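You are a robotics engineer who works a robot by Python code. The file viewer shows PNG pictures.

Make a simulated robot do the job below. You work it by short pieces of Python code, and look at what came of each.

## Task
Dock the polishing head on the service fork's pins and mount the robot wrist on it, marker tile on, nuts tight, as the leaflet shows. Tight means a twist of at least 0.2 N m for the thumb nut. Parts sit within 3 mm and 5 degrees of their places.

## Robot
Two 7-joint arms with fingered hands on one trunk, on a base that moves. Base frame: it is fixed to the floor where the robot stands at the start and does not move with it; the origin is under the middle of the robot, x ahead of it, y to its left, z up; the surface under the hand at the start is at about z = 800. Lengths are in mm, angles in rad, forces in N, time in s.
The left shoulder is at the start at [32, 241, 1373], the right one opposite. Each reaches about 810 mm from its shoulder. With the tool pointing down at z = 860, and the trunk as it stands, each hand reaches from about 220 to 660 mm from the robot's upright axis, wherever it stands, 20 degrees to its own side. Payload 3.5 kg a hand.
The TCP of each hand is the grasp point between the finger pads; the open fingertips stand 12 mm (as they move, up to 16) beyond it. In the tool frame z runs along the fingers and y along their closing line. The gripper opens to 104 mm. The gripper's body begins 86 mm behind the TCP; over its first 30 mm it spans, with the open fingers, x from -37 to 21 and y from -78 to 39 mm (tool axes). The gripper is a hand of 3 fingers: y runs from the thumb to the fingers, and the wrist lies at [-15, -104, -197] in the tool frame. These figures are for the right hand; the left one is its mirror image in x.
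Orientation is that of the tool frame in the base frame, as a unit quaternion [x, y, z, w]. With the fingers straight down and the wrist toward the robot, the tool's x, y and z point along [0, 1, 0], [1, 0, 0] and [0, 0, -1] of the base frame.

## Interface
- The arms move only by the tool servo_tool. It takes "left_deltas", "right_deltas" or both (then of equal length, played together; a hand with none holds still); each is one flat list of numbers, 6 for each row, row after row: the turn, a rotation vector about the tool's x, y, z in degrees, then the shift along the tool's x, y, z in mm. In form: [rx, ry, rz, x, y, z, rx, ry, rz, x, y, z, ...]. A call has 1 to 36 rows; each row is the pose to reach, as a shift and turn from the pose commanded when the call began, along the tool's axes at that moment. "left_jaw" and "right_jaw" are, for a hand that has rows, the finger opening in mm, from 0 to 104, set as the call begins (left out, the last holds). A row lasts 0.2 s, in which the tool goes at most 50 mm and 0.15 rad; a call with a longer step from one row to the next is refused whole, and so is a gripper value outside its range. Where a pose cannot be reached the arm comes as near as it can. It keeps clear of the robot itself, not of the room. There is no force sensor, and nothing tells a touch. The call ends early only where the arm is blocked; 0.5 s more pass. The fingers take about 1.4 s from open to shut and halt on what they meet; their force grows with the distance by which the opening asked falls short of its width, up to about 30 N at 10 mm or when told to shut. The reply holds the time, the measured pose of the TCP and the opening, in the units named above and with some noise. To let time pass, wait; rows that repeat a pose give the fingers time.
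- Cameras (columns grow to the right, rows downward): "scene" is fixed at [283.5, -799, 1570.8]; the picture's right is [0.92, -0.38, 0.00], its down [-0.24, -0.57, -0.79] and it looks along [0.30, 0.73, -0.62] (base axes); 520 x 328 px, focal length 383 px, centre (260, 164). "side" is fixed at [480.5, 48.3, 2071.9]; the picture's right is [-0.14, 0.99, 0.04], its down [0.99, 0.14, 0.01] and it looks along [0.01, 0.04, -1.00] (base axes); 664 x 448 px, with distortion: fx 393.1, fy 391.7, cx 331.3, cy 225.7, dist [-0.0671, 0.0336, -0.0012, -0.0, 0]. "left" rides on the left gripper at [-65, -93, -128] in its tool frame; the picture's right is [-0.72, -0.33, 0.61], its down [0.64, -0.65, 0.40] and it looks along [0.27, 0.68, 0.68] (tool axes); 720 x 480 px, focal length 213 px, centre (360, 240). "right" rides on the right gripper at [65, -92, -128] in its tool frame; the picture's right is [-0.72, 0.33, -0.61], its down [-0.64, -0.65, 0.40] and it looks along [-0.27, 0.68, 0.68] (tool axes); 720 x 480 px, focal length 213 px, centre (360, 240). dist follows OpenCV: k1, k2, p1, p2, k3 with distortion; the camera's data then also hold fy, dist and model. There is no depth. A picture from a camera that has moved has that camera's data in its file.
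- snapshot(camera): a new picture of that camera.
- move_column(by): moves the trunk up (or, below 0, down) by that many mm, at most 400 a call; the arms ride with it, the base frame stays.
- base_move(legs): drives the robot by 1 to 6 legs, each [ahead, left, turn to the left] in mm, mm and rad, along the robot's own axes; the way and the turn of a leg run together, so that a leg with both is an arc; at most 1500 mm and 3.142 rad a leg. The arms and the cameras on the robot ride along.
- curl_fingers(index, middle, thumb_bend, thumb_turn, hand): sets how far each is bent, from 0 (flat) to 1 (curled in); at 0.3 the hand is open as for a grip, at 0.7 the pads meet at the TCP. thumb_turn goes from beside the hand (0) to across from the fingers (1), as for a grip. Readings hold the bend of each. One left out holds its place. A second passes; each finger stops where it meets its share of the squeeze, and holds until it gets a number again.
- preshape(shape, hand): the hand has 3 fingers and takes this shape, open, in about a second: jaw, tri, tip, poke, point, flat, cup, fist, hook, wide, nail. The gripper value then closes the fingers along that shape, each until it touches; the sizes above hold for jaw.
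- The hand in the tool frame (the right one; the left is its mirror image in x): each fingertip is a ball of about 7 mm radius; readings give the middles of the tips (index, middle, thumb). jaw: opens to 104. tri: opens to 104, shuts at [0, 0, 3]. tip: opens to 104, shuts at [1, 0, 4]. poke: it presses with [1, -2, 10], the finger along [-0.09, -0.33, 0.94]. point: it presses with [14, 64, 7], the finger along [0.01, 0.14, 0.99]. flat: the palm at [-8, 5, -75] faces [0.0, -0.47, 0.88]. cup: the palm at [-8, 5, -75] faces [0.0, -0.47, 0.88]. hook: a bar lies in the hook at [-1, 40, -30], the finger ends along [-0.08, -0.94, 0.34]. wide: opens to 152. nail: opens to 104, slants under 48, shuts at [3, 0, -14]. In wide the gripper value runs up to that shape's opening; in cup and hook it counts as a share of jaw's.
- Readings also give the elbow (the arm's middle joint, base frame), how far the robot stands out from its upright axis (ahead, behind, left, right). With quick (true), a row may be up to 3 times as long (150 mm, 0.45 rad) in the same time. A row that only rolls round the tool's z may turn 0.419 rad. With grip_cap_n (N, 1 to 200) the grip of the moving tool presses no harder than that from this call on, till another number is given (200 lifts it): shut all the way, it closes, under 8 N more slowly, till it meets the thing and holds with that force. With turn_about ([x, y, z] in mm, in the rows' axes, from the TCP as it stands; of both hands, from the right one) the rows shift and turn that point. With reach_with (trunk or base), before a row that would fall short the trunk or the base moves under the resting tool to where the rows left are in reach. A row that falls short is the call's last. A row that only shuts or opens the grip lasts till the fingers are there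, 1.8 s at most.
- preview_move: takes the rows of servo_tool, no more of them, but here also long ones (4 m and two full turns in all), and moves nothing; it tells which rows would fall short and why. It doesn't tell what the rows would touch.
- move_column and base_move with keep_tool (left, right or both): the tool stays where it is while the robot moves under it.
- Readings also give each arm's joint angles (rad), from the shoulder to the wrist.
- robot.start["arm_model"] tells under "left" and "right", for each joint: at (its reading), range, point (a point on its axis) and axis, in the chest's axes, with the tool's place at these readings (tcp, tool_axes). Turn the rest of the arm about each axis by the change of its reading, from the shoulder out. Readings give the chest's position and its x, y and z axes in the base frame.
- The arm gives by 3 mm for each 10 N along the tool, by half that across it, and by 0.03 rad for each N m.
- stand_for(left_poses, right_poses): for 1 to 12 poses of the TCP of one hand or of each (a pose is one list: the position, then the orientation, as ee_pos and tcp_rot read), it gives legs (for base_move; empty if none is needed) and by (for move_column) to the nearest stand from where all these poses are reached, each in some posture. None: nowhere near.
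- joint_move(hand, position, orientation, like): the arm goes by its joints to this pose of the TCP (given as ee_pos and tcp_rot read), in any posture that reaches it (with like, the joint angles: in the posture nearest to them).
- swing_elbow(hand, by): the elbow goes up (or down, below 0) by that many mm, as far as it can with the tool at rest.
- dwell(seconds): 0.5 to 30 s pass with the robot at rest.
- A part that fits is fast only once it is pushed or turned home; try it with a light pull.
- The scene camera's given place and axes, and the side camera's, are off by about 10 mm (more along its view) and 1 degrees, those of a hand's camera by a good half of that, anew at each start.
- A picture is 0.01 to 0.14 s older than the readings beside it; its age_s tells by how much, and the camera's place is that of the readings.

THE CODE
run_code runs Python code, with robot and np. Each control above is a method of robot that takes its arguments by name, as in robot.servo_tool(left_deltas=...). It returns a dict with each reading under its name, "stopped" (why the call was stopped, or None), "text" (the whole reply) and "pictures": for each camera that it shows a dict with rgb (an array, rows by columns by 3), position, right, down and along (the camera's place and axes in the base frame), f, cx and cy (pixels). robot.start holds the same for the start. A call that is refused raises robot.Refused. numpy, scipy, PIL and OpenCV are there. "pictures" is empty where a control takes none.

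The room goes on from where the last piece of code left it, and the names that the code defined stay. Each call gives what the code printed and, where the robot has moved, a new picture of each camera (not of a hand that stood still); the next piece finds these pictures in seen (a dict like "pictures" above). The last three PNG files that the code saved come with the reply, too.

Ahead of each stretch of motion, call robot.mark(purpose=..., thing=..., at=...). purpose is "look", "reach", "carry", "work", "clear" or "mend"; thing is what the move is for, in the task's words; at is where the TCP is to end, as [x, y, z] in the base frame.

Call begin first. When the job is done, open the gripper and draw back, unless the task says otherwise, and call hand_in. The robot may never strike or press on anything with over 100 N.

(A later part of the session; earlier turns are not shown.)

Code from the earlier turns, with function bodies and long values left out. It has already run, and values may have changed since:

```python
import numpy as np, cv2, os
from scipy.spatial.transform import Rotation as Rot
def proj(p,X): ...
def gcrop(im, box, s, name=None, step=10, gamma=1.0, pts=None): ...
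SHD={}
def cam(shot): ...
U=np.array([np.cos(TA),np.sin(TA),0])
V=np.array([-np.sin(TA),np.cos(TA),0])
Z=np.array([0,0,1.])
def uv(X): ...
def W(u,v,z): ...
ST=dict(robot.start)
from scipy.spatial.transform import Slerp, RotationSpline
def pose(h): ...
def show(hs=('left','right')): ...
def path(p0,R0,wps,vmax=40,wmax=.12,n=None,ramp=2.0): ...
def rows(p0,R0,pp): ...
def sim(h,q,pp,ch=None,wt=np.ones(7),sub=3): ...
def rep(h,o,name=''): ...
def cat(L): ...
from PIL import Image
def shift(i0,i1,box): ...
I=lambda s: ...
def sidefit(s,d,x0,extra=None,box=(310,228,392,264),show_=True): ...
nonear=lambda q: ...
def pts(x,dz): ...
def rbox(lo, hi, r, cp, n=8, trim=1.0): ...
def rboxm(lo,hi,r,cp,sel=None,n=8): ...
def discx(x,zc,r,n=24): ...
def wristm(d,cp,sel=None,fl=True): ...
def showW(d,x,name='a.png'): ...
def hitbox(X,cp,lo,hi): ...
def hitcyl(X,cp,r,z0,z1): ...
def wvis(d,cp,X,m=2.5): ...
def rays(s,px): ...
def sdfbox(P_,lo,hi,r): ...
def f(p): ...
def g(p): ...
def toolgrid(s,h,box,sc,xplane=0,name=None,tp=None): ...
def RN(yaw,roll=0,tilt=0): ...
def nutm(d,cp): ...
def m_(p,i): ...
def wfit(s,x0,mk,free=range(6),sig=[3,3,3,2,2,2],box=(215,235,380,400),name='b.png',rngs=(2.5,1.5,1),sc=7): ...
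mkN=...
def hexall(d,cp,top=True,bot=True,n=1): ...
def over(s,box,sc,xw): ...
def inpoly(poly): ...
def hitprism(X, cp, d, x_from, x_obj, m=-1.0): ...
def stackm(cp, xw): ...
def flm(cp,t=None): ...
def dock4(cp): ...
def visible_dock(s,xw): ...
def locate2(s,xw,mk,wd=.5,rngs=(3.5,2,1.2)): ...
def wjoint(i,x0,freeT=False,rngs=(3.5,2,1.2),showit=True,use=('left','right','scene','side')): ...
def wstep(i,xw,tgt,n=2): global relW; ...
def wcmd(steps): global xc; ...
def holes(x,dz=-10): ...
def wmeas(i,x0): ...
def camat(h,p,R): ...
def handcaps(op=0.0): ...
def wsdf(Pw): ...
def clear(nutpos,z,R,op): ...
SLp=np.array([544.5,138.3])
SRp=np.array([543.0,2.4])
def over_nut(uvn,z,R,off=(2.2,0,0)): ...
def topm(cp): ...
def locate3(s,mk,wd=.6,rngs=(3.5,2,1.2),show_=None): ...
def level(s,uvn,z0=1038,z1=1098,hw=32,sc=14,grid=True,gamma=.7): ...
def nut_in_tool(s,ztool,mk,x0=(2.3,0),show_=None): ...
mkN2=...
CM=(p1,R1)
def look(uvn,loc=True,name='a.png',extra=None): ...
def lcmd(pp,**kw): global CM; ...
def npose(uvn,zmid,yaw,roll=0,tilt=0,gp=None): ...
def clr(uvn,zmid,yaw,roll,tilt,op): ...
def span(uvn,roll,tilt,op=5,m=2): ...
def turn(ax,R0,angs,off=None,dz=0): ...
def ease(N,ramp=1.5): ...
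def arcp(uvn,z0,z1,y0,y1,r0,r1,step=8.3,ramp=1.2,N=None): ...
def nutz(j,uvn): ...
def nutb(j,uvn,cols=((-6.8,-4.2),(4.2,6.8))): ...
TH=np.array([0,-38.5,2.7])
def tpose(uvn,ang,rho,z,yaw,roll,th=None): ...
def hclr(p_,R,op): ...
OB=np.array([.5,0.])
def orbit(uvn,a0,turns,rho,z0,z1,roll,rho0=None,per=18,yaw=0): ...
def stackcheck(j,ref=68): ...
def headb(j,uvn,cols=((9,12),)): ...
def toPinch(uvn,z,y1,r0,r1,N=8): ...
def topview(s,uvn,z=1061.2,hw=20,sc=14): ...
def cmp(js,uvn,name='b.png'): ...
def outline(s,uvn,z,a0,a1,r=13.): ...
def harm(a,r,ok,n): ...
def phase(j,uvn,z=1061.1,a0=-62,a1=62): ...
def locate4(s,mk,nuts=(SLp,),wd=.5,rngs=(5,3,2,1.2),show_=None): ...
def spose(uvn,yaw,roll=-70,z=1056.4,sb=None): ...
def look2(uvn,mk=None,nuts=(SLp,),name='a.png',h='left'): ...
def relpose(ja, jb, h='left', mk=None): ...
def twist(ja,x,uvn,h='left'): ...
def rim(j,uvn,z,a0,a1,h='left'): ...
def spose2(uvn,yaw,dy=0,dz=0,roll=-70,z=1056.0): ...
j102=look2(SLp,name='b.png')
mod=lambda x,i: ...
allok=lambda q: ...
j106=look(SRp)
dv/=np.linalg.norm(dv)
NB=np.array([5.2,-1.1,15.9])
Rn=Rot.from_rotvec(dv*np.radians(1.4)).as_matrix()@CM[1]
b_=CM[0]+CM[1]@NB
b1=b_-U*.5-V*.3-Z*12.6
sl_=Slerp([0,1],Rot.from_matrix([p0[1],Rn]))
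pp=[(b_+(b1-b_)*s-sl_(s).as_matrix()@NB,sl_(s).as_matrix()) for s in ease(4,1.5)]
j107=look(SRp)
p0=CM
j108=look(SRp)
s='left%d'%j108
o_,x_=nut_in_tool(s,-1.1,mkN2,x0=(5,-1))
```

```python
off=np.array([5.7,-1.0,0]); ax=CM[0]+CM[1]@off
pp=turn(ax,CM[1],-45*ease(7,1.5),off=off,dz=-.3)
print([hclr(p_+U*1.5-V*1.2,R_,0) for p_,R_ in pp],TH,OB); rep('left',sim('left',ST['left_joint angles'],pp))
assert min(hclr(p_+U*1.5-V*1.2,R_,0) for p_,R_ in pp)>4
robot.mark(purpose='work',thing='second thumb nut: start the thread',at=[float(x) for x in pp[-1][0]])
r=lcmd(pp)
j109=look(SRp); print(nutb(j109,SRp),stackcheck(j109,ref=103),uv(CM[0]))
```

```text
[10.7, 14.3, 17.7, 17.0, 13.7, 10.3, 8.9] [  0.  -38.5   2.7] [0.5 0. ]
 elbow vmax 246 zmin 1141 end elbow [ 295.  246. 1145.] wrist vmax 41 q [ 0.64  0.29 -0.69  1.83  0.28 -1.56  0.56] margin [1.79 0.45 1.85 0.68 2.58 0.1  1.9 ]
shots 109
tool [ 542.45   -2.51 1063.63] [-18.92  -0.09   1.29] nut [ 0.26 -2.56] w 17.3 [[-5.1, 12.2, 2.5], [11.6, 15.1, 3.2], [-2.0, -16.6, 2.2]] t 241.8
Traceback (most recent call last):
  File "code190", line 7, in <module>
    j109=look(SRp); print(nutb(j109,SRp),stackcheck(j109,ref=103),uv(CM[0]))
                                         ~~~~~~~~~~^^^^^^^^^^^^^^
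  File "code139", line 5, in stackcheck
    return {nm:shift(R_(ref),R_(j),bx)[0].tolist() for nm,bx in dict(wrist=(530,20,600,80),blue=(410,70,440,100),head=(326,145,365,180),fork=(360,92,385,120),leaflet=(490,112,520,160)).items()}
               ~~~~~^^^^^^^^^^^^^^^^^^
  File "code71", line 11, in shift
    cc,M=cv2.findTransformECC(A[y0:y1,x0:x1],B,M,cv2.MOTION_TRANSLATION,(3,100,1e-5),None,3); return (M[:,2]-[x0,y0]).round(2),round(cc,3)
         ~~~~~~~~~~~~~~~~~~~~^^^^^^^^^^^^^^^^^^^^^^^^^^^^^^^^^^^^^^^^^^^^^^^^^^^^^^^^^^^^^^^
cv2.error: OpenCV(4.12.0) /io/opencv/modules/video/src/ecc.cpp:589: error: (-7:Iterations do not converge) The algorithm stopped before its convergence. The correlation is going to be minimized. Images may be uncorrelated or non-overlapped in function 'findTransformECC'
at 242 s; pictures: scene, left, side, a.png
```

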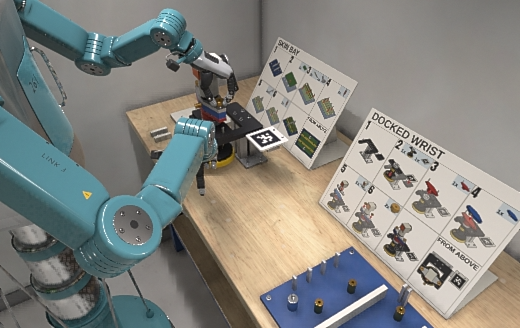

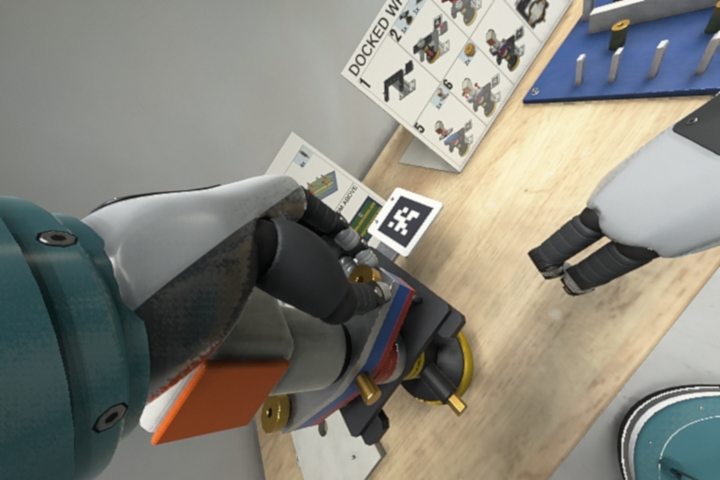

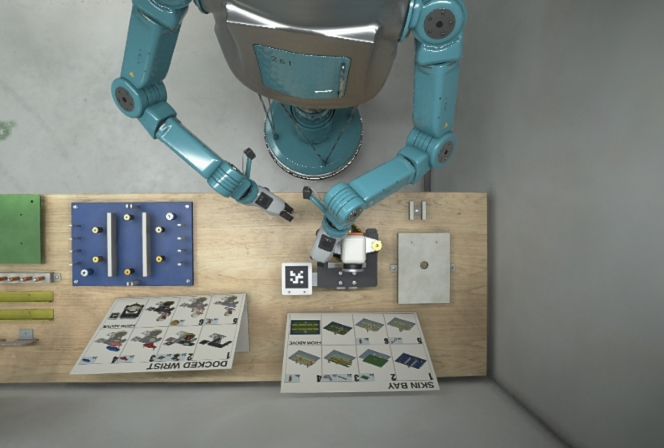

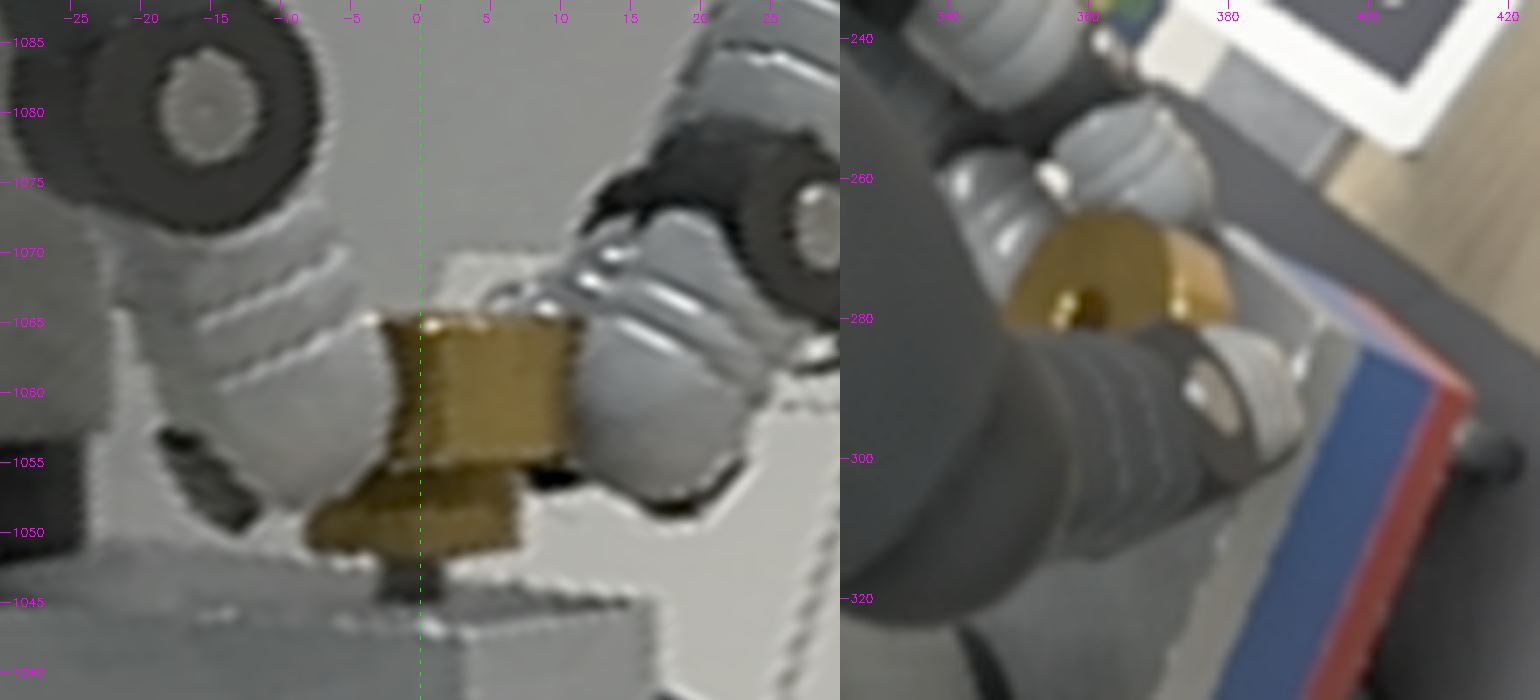

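```python
def stackcheck(j,ref=68):
    R_=lambda k:I('right%d'%k); o={}
    for nm,bx in dict(neck=(445,60,480,110),blue=(410,70,440,100),head=(326,145,365,180),fork=(360,92,385,120),tray=(320,78,350,112)).items():
        try: o[nm]=shift(R_(ref),R_(j),bx)[0].tolist()
        except Exception: o[nm]=None
    return o
print(nutb(j109,SRp),stackcheck(j109,ref=103),uv(CM[0]))
OB2=np.array([-.9,1.2])
def epose(a,ru,rv,z,yaw=0,roll=14):
    R=RN(yaw,roll); a=np.radians(a); c=SRp+OB2; return W(c[0]+ru*np.cos(a),c[1]+rv*np.sin(a),z)-R@TH,R
def eorbit(a0,turns,ru,rv,z0,z1,per=16):
    N=int(round(turns*per)); return [epose(a0-360*turns*k/N,ru,rv,z0+(z1-z0)*k/N) for k in range(1,N+1)]
st=epose(180,21,21,1062)
tr=[CM]+path(*CM,[st],vmax=12,wmax=.11,ramp=1.3)
ops=[min(22,7.5*(k+1)) for k in range(len(tr))]
orb=[epose(170,16,14,1062)]+eorbit(180,2,15,11.5,1062,1061.2)[0:]
pp=tr+orb
print(len(pp),[hclr(*p,o) for p,o in zip(tr,ops)],min(hclr(*p,22) for p in orb))
print([ (uv(p_+R_@np.array([0,-17-o,2.7]))-np.r_[SRp,0]).round(1).tolist() for (p_,R_),o in zip(tr,ops)])
print('middle tip z',[round((p_+R_@np.array([11,38,3.7]))[2],1) for p_,R_ in orb[:2]],'index',[round((p_+R_@np.array([-6,38,3.7]))[2],1) for p_,R_ in orb[:2]])
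rep('left',sim('left',ST['left_joint angles'],pp))
```

```text
[1048.42, 1048.52] {'neck': [-0.16, 0.32], 'blue': [0.06, -0.02], 'head': [-0.04, 0.07], 'fork': [0.19, 0.07], 'tray': [0.15, 0.78]} [ 540.91   -2.13 1063.17]
39 [8.3, 10.8, 17.5, 24.7, 30.3, 31.5] 20.0
[[-25.3, 3.5, 1060.6], [-30.7, 5.5, 1060.9], [-33.4, 5.8, 1061.5], [-28.9, 3.8, 1061.8], [-24.3, 2.0, 1062.0], [-22.4, 1.2, 1062.0]]
middle tip z [np.float64(1063.7), np.float64(1063.7)] index [np.float64(1059.6), np.float64(1059.6)]
 elbow vmax 256 zmin 1154 end elbow [ 325.  198. 1172.] wrist vmax 41 q [ 0.8   0.16 -0.87  1.6   0.02 -1.78  0.81] margin [1.83 0.51 1.69 0.68 2.55 0.21 2.19]
at 242 s; pictures: none, as the robot has not moved
```

```python
orb=[epose(174,17,16,1062)]+eorbit(180,2,15,11.5,1062,1061.2,per=14)
pp=tr+orb; print(len(pp))
robot.mark(purpose='work',thing='second thumb nut: spin it down',at=[float(x) for x in pp[-1][0]])
r=lcmd(pp,left_jaw=62)
j110=look(SRp); print(nutb(j110,SRp),headb(j110,SRp),stackcheck(j110,ref=103),uv(CM[0]))
```

```text
35
shots 110
tool [ 566.92    1.77 1063.86] [ 0.22  0.15 14.17] nut [23.89  2.6 ] w 65.6 [[-6.3, 37.3, 4.3], [11.4, 37.0, 3.1], [2.4, -42.9, 2.7]] t 250.6
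[1047.16, 1047.52] ([1054.25, 1065.89], 1060.07) {'neck': [-0.01, 0.46], 'blue': [0.07, 0.47], 'head': [0.01, 0.41], 'fork': [0.17, 0.3], 'tray': [0.19, 0.93]} [ 565.6     2.95 1063.82]
at 251 s; pictures: scene, left, side, a.png
```

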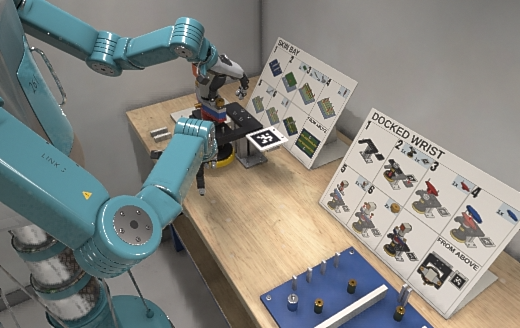

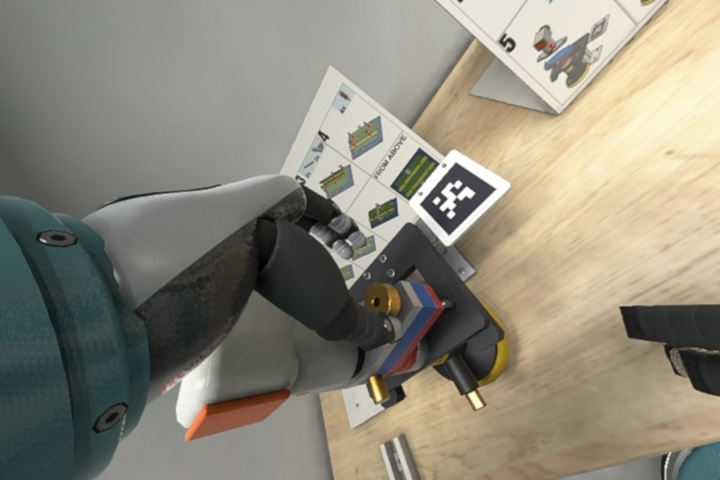

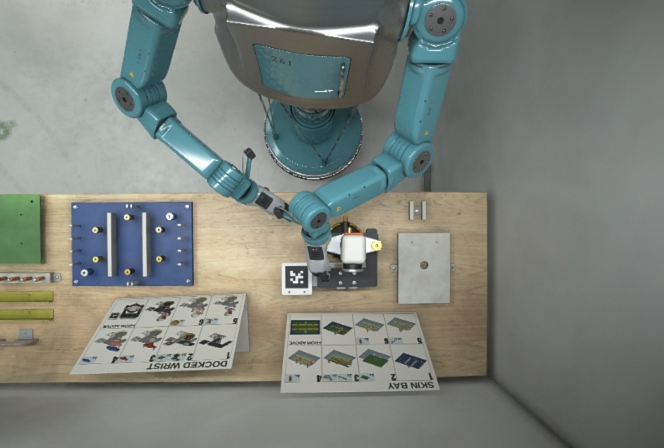

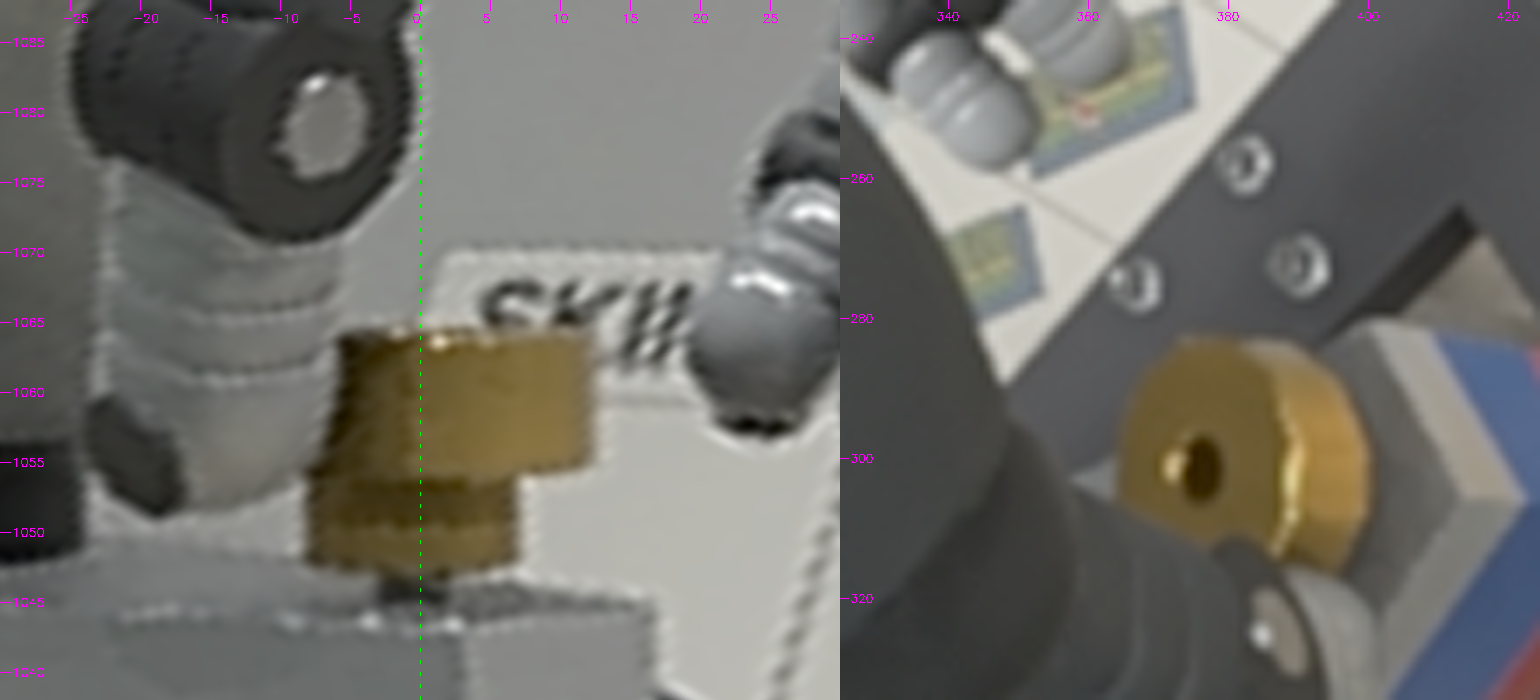

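```python
pp=eorbit(180,3,15.2,11.5,1061.2,1059.8,per=12)
r=lcmd(pp)
j111=look(SRp); print(nutb(j111,SRp),stackcheck(j111,ref=103),uv(CM[0]))
```

```text
shots 111
tool [ 566.14    2.18 1062.48] [ 0.15  0.07 14.09] nut [23.12  3.01] w 65.7 [[-6.3, 37.3, 4.3], [11.4, 37.0, 3.1], [2.4, -42.9, 2.7]] t 258.3
[1045.49, 1043.59] {'neck': [0.31, 0.71], 'blue': [0.15, 0.45], 'head': [0.07, 0.46], 'fork': [0.15, 0.2], 'tray': [0.18, 0.93]} [ 565.4     2.95 1062.42]
at 258 s; pictures: scene, side, a.png
```

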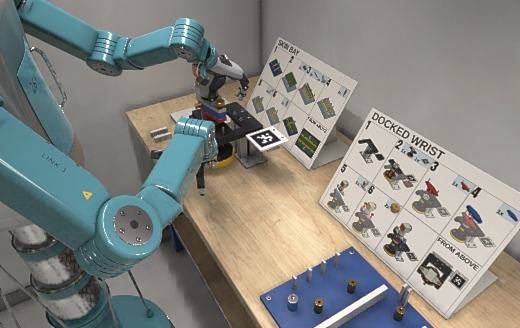

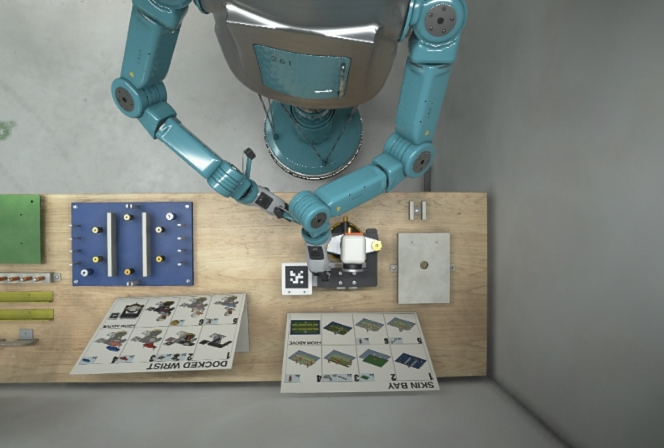

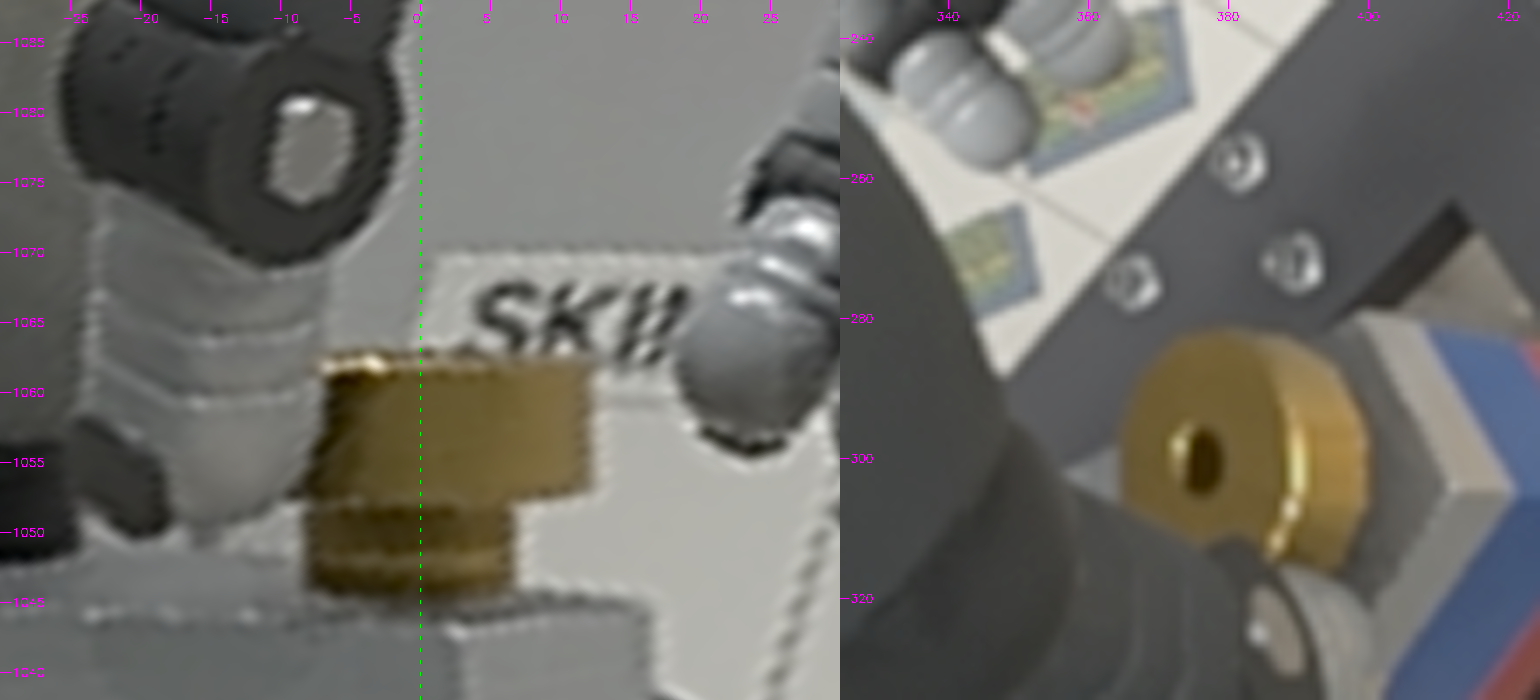

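```python
pp=eorbit(180,3,15.2,11.5,1059.7,1058.8,per=12)
r=lcmd(pp)
j112=look(SRp); print(nutb(j112,SRp),stackcheck(j112,ref=103),uv(CM[0]))
ims=[level('right%d'%k,SRp,z0=1040,z1=1070,hw=18,sc=14) for k in(j110,j111,j112)]+[level('right%d'%103 if 'right103' in SHD else 'right%d'%j102,SLp,z0=1040,z1=1070,hw=18,sc=14)]
Image.fromarray(np.hstack(ims)).save('b.png')
```

```text
shots 112
tool [ 577.38   -4.72 1068.42] [ 0.68 -0.31 13.72] nut [34.35 -3.91] w 66.2 [[-6.3, 37.3, 4.3], [11.4, 37.0, 3.1], [-6.4, -24.6, 2.8]] t 266.1
[1045.18, 1047.91] {'neck': [-3.75, -7.77], 'blue': [-3.62, -5.14], 'head': [1.03, 0.05], 'fork': [-0.77, -1.96], 'tray': [66.06, 23.14]} [ 565.4     2.95 1061.42]
at 266 s; pictures: scene, left, side, a.png
```

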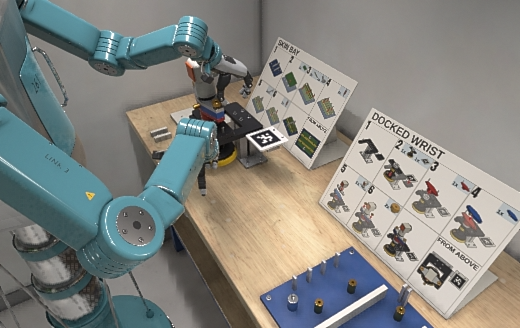

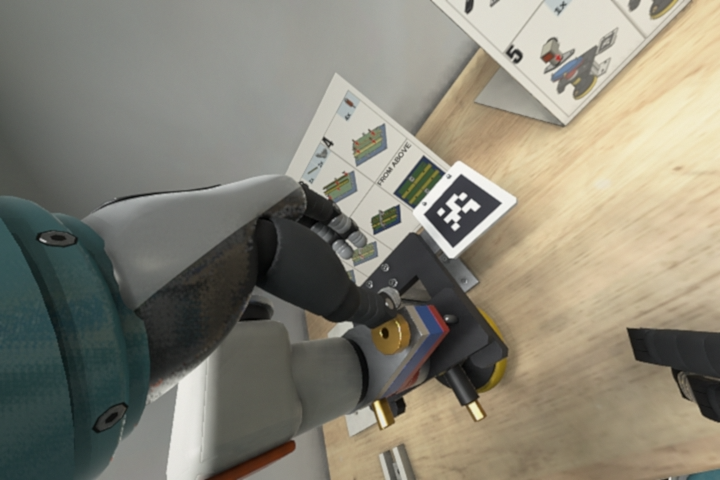

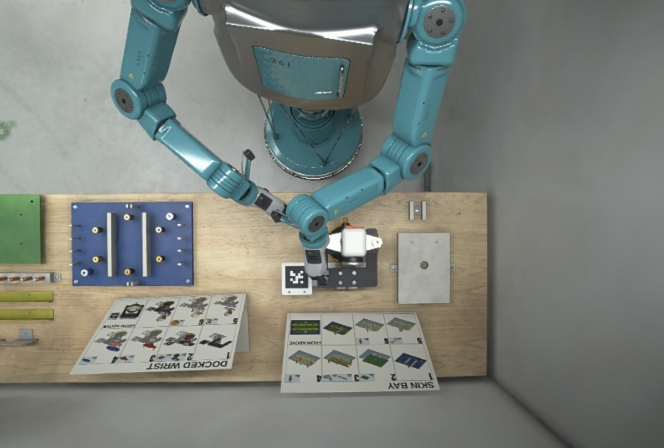

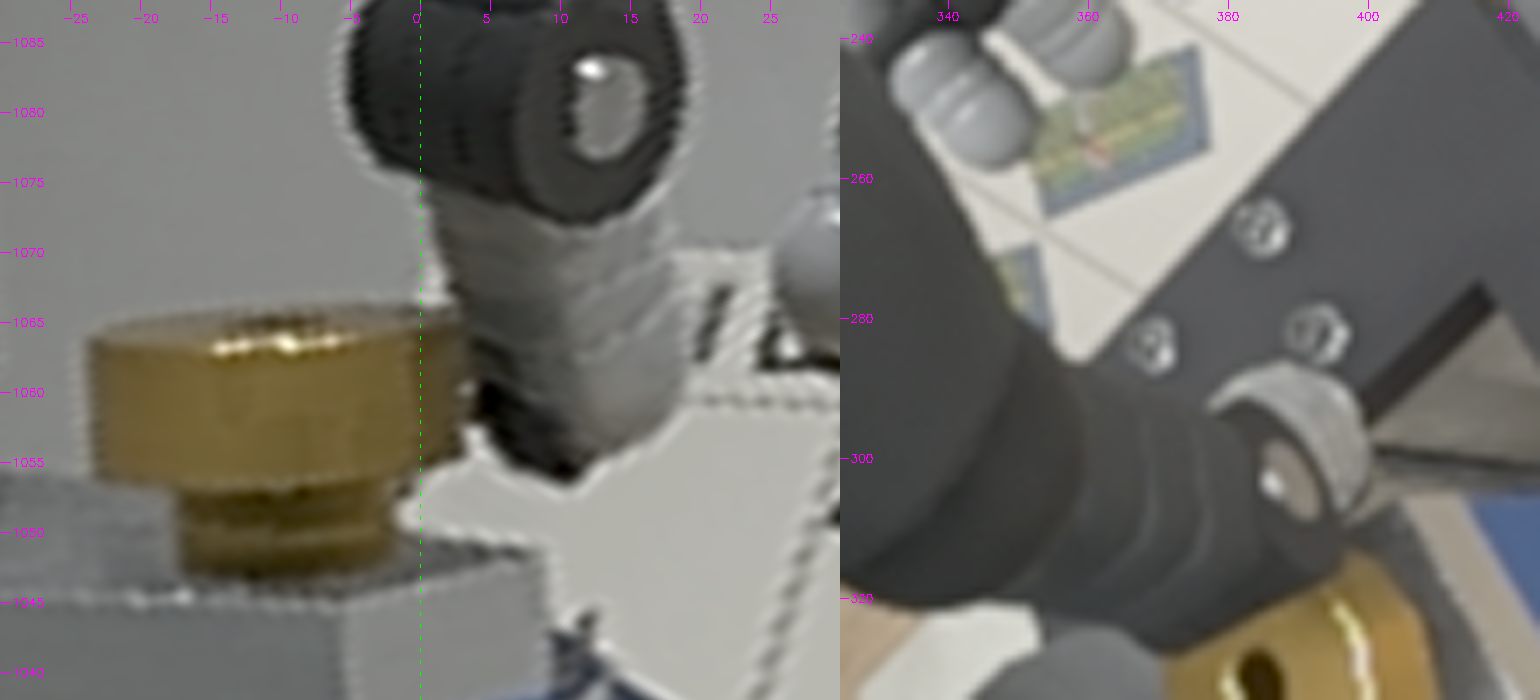

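```python
show(['left']); print('cmd',uv(CM[0]))
a=gcrop(I('right111'),(300,0,620,240),3,None,20,.7); b=gcrop(I('right112'),(300,0,620,240),3,None,20,.7)
Image.fromarray(np.hstack([a,b])).save('d.png')
Image.fromarray(gcrop(I('left112'),(300,200,540,440),5,None,20,.7)).save('c.png')
r=robot.snapshot(camera='scene'); Image.fromarray(gcrop(r['pictures']['scene']['rgb'],(150,40,300,190),7,None,20,.8)).save('e.png')
```

```text
left uvz [ 576.45   -5.48 1068.  ] yaw,tilt,roll [ 0.48 -0.73 13.38] w 66.2 elbow [ 326.57  188.89 1177.1 ] q [0.817, 0.133, -0.857, 1.566, 0.007, -1.763, 0.808]
t 266.1 base [45.7, -23.6, -0.001] chest [55.9, -26.4, 1374.7] [0.9994, 0.001, -0.0348]
cmd [ 565.4     2.95 1061.42]
at 266 s; pictures: d.png, c.png, e.png
```

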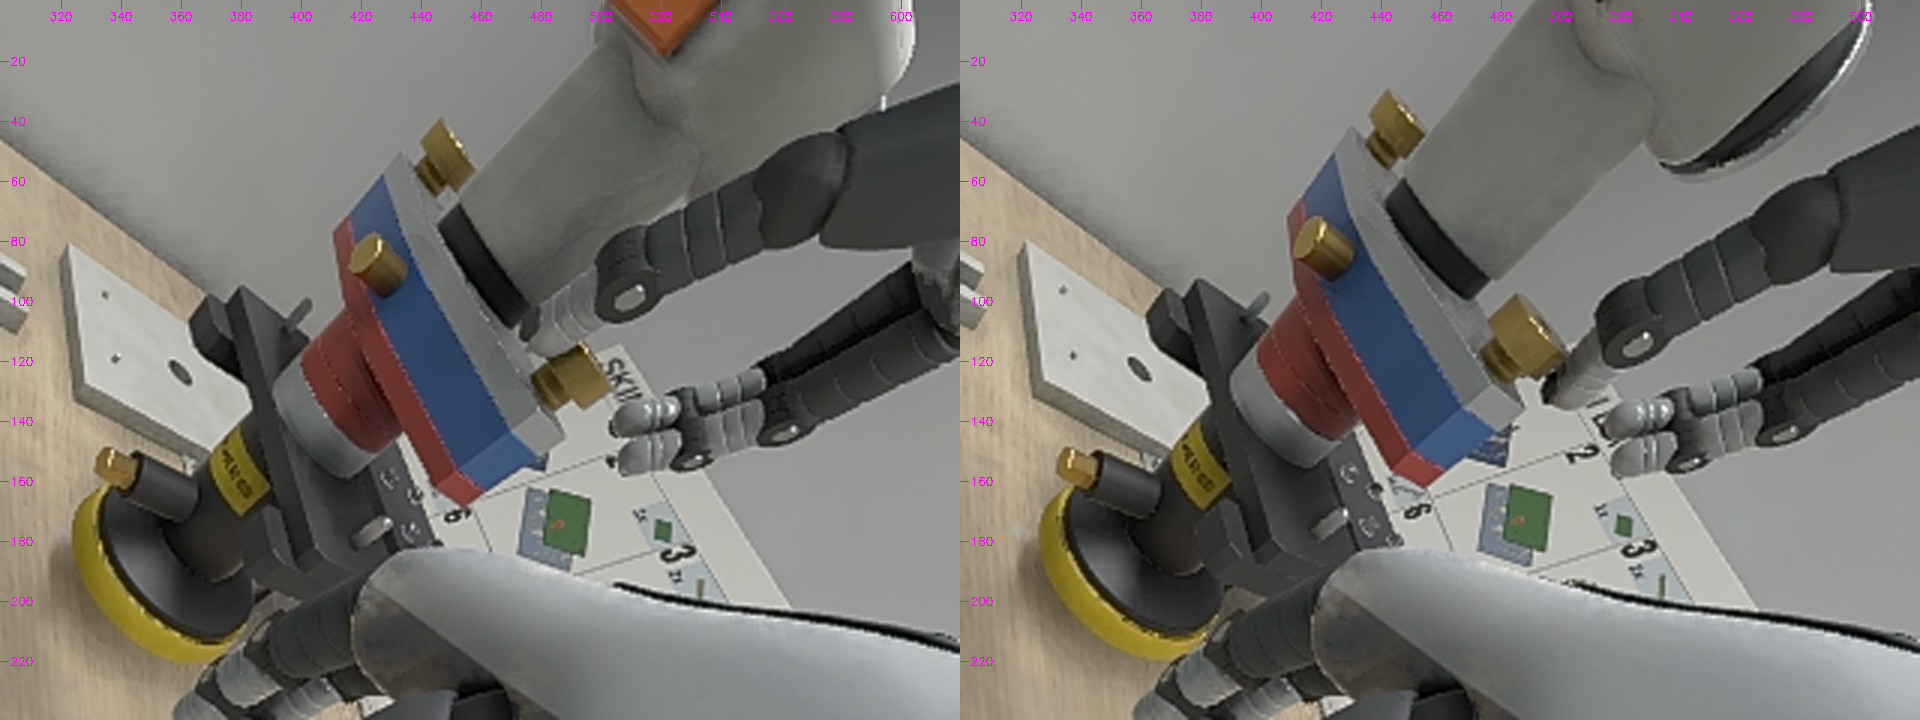

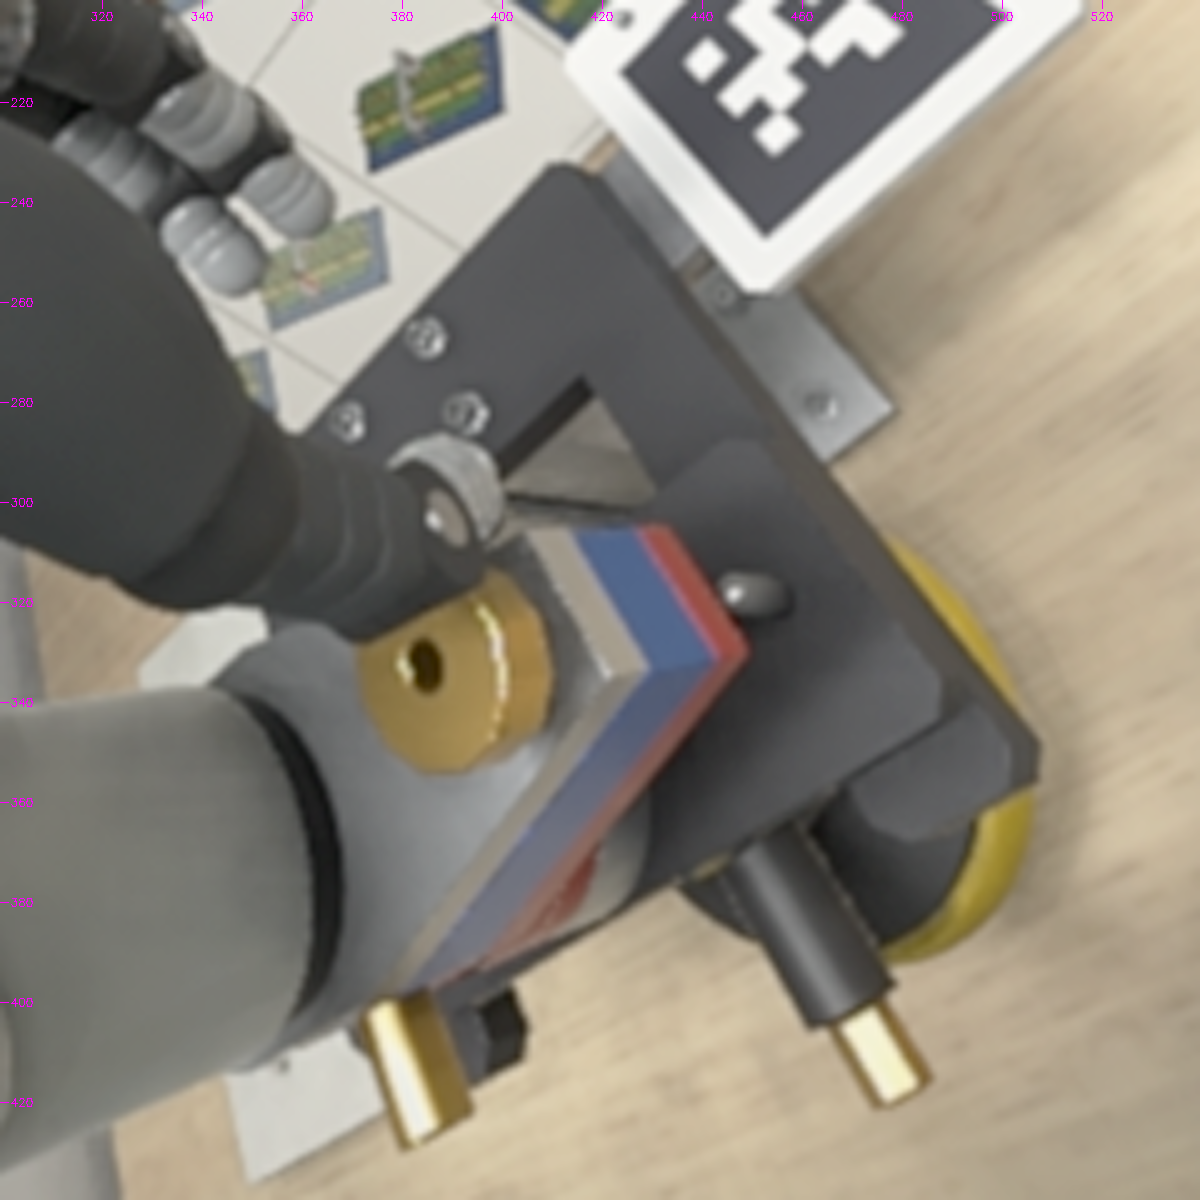

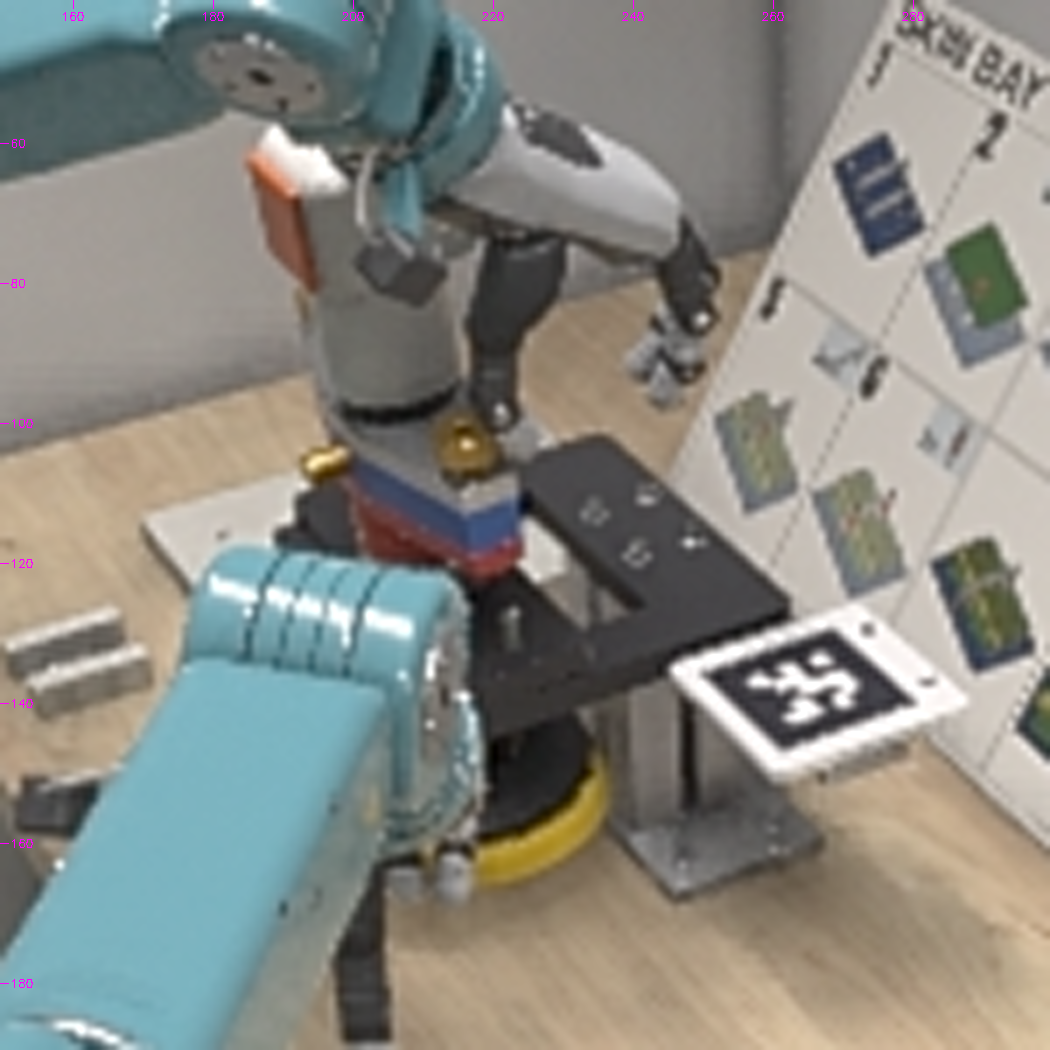

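```python
p0=CM; tg=p0[0]+U*42-V*13+Z*3
robot.mark(purpose='mend',thing='polishing head: let it settle on the fork',at=[float(x) for x in tg])
r=lcmd([(p0[0]+(tg-p0[0])*s,p0[1]) for s in(.1,.24,.37,.47,.55,.63,.70,.77,.84,.91,.97,1)])
j113=look(SRp); print(nutb(j113,SRp),stackcheck(j113,ref=103),uv(CM[0])); show(['left'])
a=gcrop(I('right103'),(300,0,620,240),3,None,20,.7); b=gcrop(I('right%d'%j113),(300,0,620,240),3,None,20,.7)
Image.fromarray(np.hstack([a,b])).save('d.png')
```

```text
shots 113
tool [ 609.27  -10.16 1064.29] [ 0.22  0.14 14.17] nut [66.25 -9.32] w 68.6 [[-6.3, 37.3, 4.3], [11.4, 37.0, 3.1], [4.1, -47.3, -0.5]] t 269.0
[1044.13, 1043.89] {'neck': [-0.1, 0.46], 'blue': [-0.06, -0.12], 'head': [-0.07, 0.05], 'fork': [0.09, 0.0], 'tray': [0.1, 0.82]} [ 607.4   -10.05 1064.42]
left uvz [ 610.02  -10.9  1063.1 ] yaw,tilt,roll [ 0.02  0.08 13.93] w 68.6 elbow [ 341.46  170.54 1194.6 ] q [0.892, 0.073, -0.841, 1.353, 0.026, -1.656, 0.766]
t 269.0 base [45.5, -23.5, -0.001] chest [52.3, -24.1, 1375.0] [0.9995, 0.0014, -0.0323]
at 269 s; pictures: scene, left, side, a.png, d.png
```

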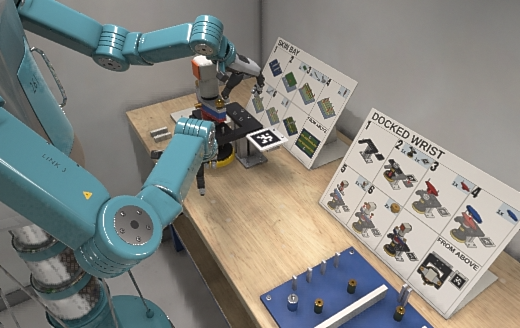

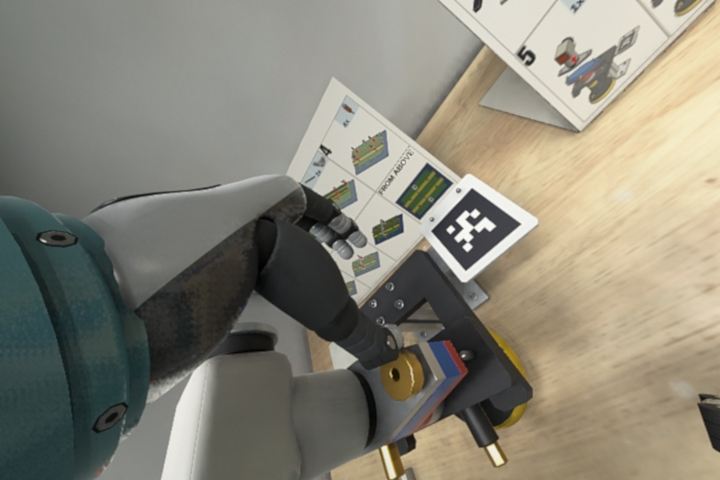

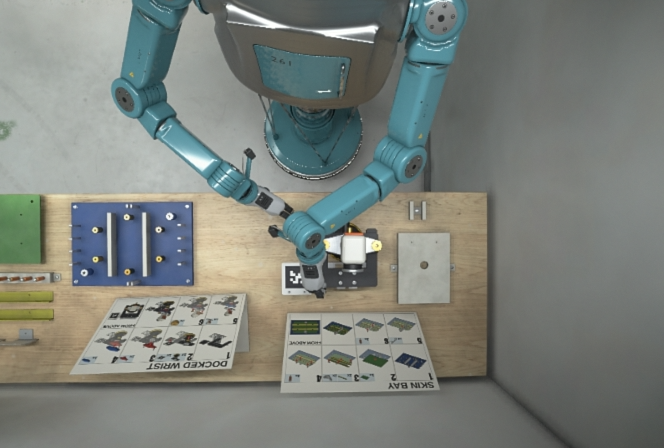

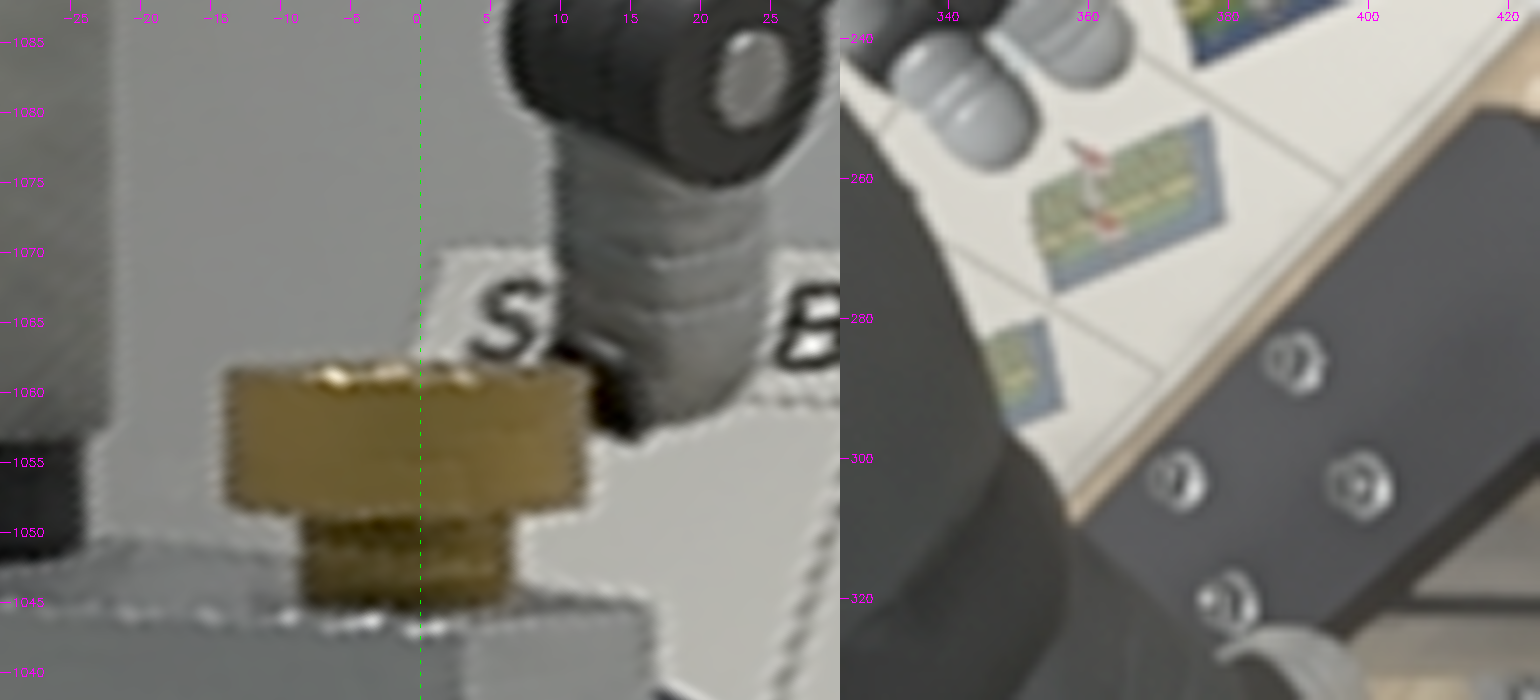

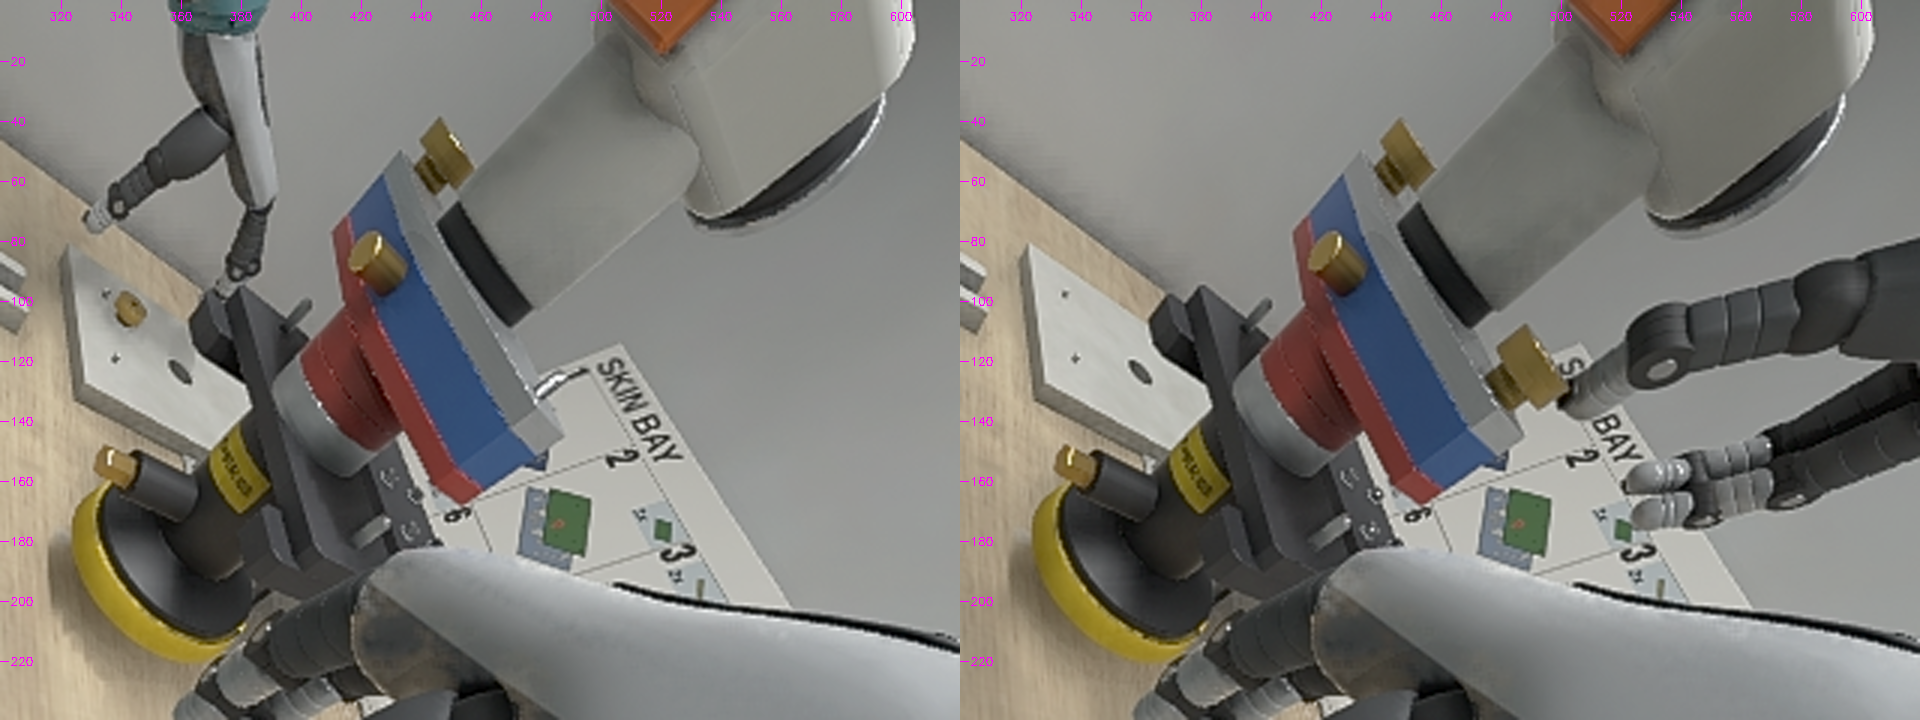

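```python
wp=[(W(607,-17,1090),RN(0,13)),(W(535,-24,1096),RN(0,11,-5)),(W(455,-16,1066),RN(-3,5,-14)),(W(425,60,1030),RN(-12,0,-12)),(W(415,150,990),RN(-24,0,-5)),(W(415,205,958),RN(-32))]
pp=path(*CM,wp,vmax=36,wmax=.12,ramp=2.5)
o=sim('left',ST['left_joint angles'],pp); rep('left',o); cl=[hclr(*p,27) for p in pp]; print(len(pp),cl); print([round(float(a[5]),2) for a,b in o],[round(uv(b[3])[1]) for a,b in o])
def lowclr(p_,R_,op):
    P_,Rr=handcaps(op); Y=np.array([uv(q) for q in p_+P_@R_.T])
    d=[sdfbox(Y,[515,-12,1005],[572,153,1045],1),sdfbox(Y,[495,63,1017],[520,78,1033],1),sdfbox(Y,[530,-11,1044],[556,16,1062],1),sdfbox(Y,[488,-17,935],[690,158,965],1),sdfbox(Y,[445,60,880],[500,80,915],1)]
    return round(float((np.min(d,0)-Rr).min()),1)
print([lowclr(*p,27) for p in pp])
# distance to the resting right hand
pr,Rr_=pose('right'); Pr,rr=handcaps(35); Pr=pr+(Pr*[-1,1,1])@Rr_.T; Pr=np.vstack([Pr,pr+Rr_@np.array([-15,-104,-197])]); rr=np.r_[rr,55]
def hh(p_,R_,op):
    P_,Rr=handcaps(op); P_=np.vstack([P_,[15,-104,-197]]); Rr=np.r_[Rr,55]; Q_=p_+P_@R_.T
    return round(float((np.linalg.norm(Q_[:,None]-Pr[None],axis=2)-Rr[:,None]-rr[None]).min()))
print([hh(*p,27) for p in pp])
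print(robot.preview_move(left_deltas=rows(*CM,pp))['text'])
```

```text
elbow vmax 478 zmin 1118 end elbow [ 183.  478. 1272.] wrist vmax 273 q [ 0.29  1.28 -0.96  2.15  0.46 -0.66  0.75] margin [1.4  0.46 1.51 0.14 2.41 0.12 1.93]
15 [44.1, 48.0, 52.5, 49.8, 47.4, 46.2, 45.6, 37.3, 34.8, 40.0, 52.8, 67.1, 83.4, 94.7, 98.5]
[-1.68, -1.72, -1.8, -1.87, -1.89, -1.85, -1.77, -1.64, -1.48, -1.32, -1.14, -0.95, -0.78, -0.69, -0.66] [173, 168, 177, 189, 208, 232, 263, 313, 361, 402, 435, 459, 472, 477, 478]
[2.8, 20.3, 23.6, 37.5, 24.8, 18.1, 26.2, 30.1, 17.7, 18.2, 31.9, 30.0, 23.5, 27.0, 29.8]
[107, 109, 84, 66, 61, 71, 91, 104, 123, 144, 168, 192, 216, 230, 235]
every row is in reach
left fingertips at the last pose, as now bent (base frame): [[416.0, 237.0, 952.0], [422.0, 253.0, 953.0], [341.0, 277.0, 955.0]]
at 270 s; pictures: scene, side
```

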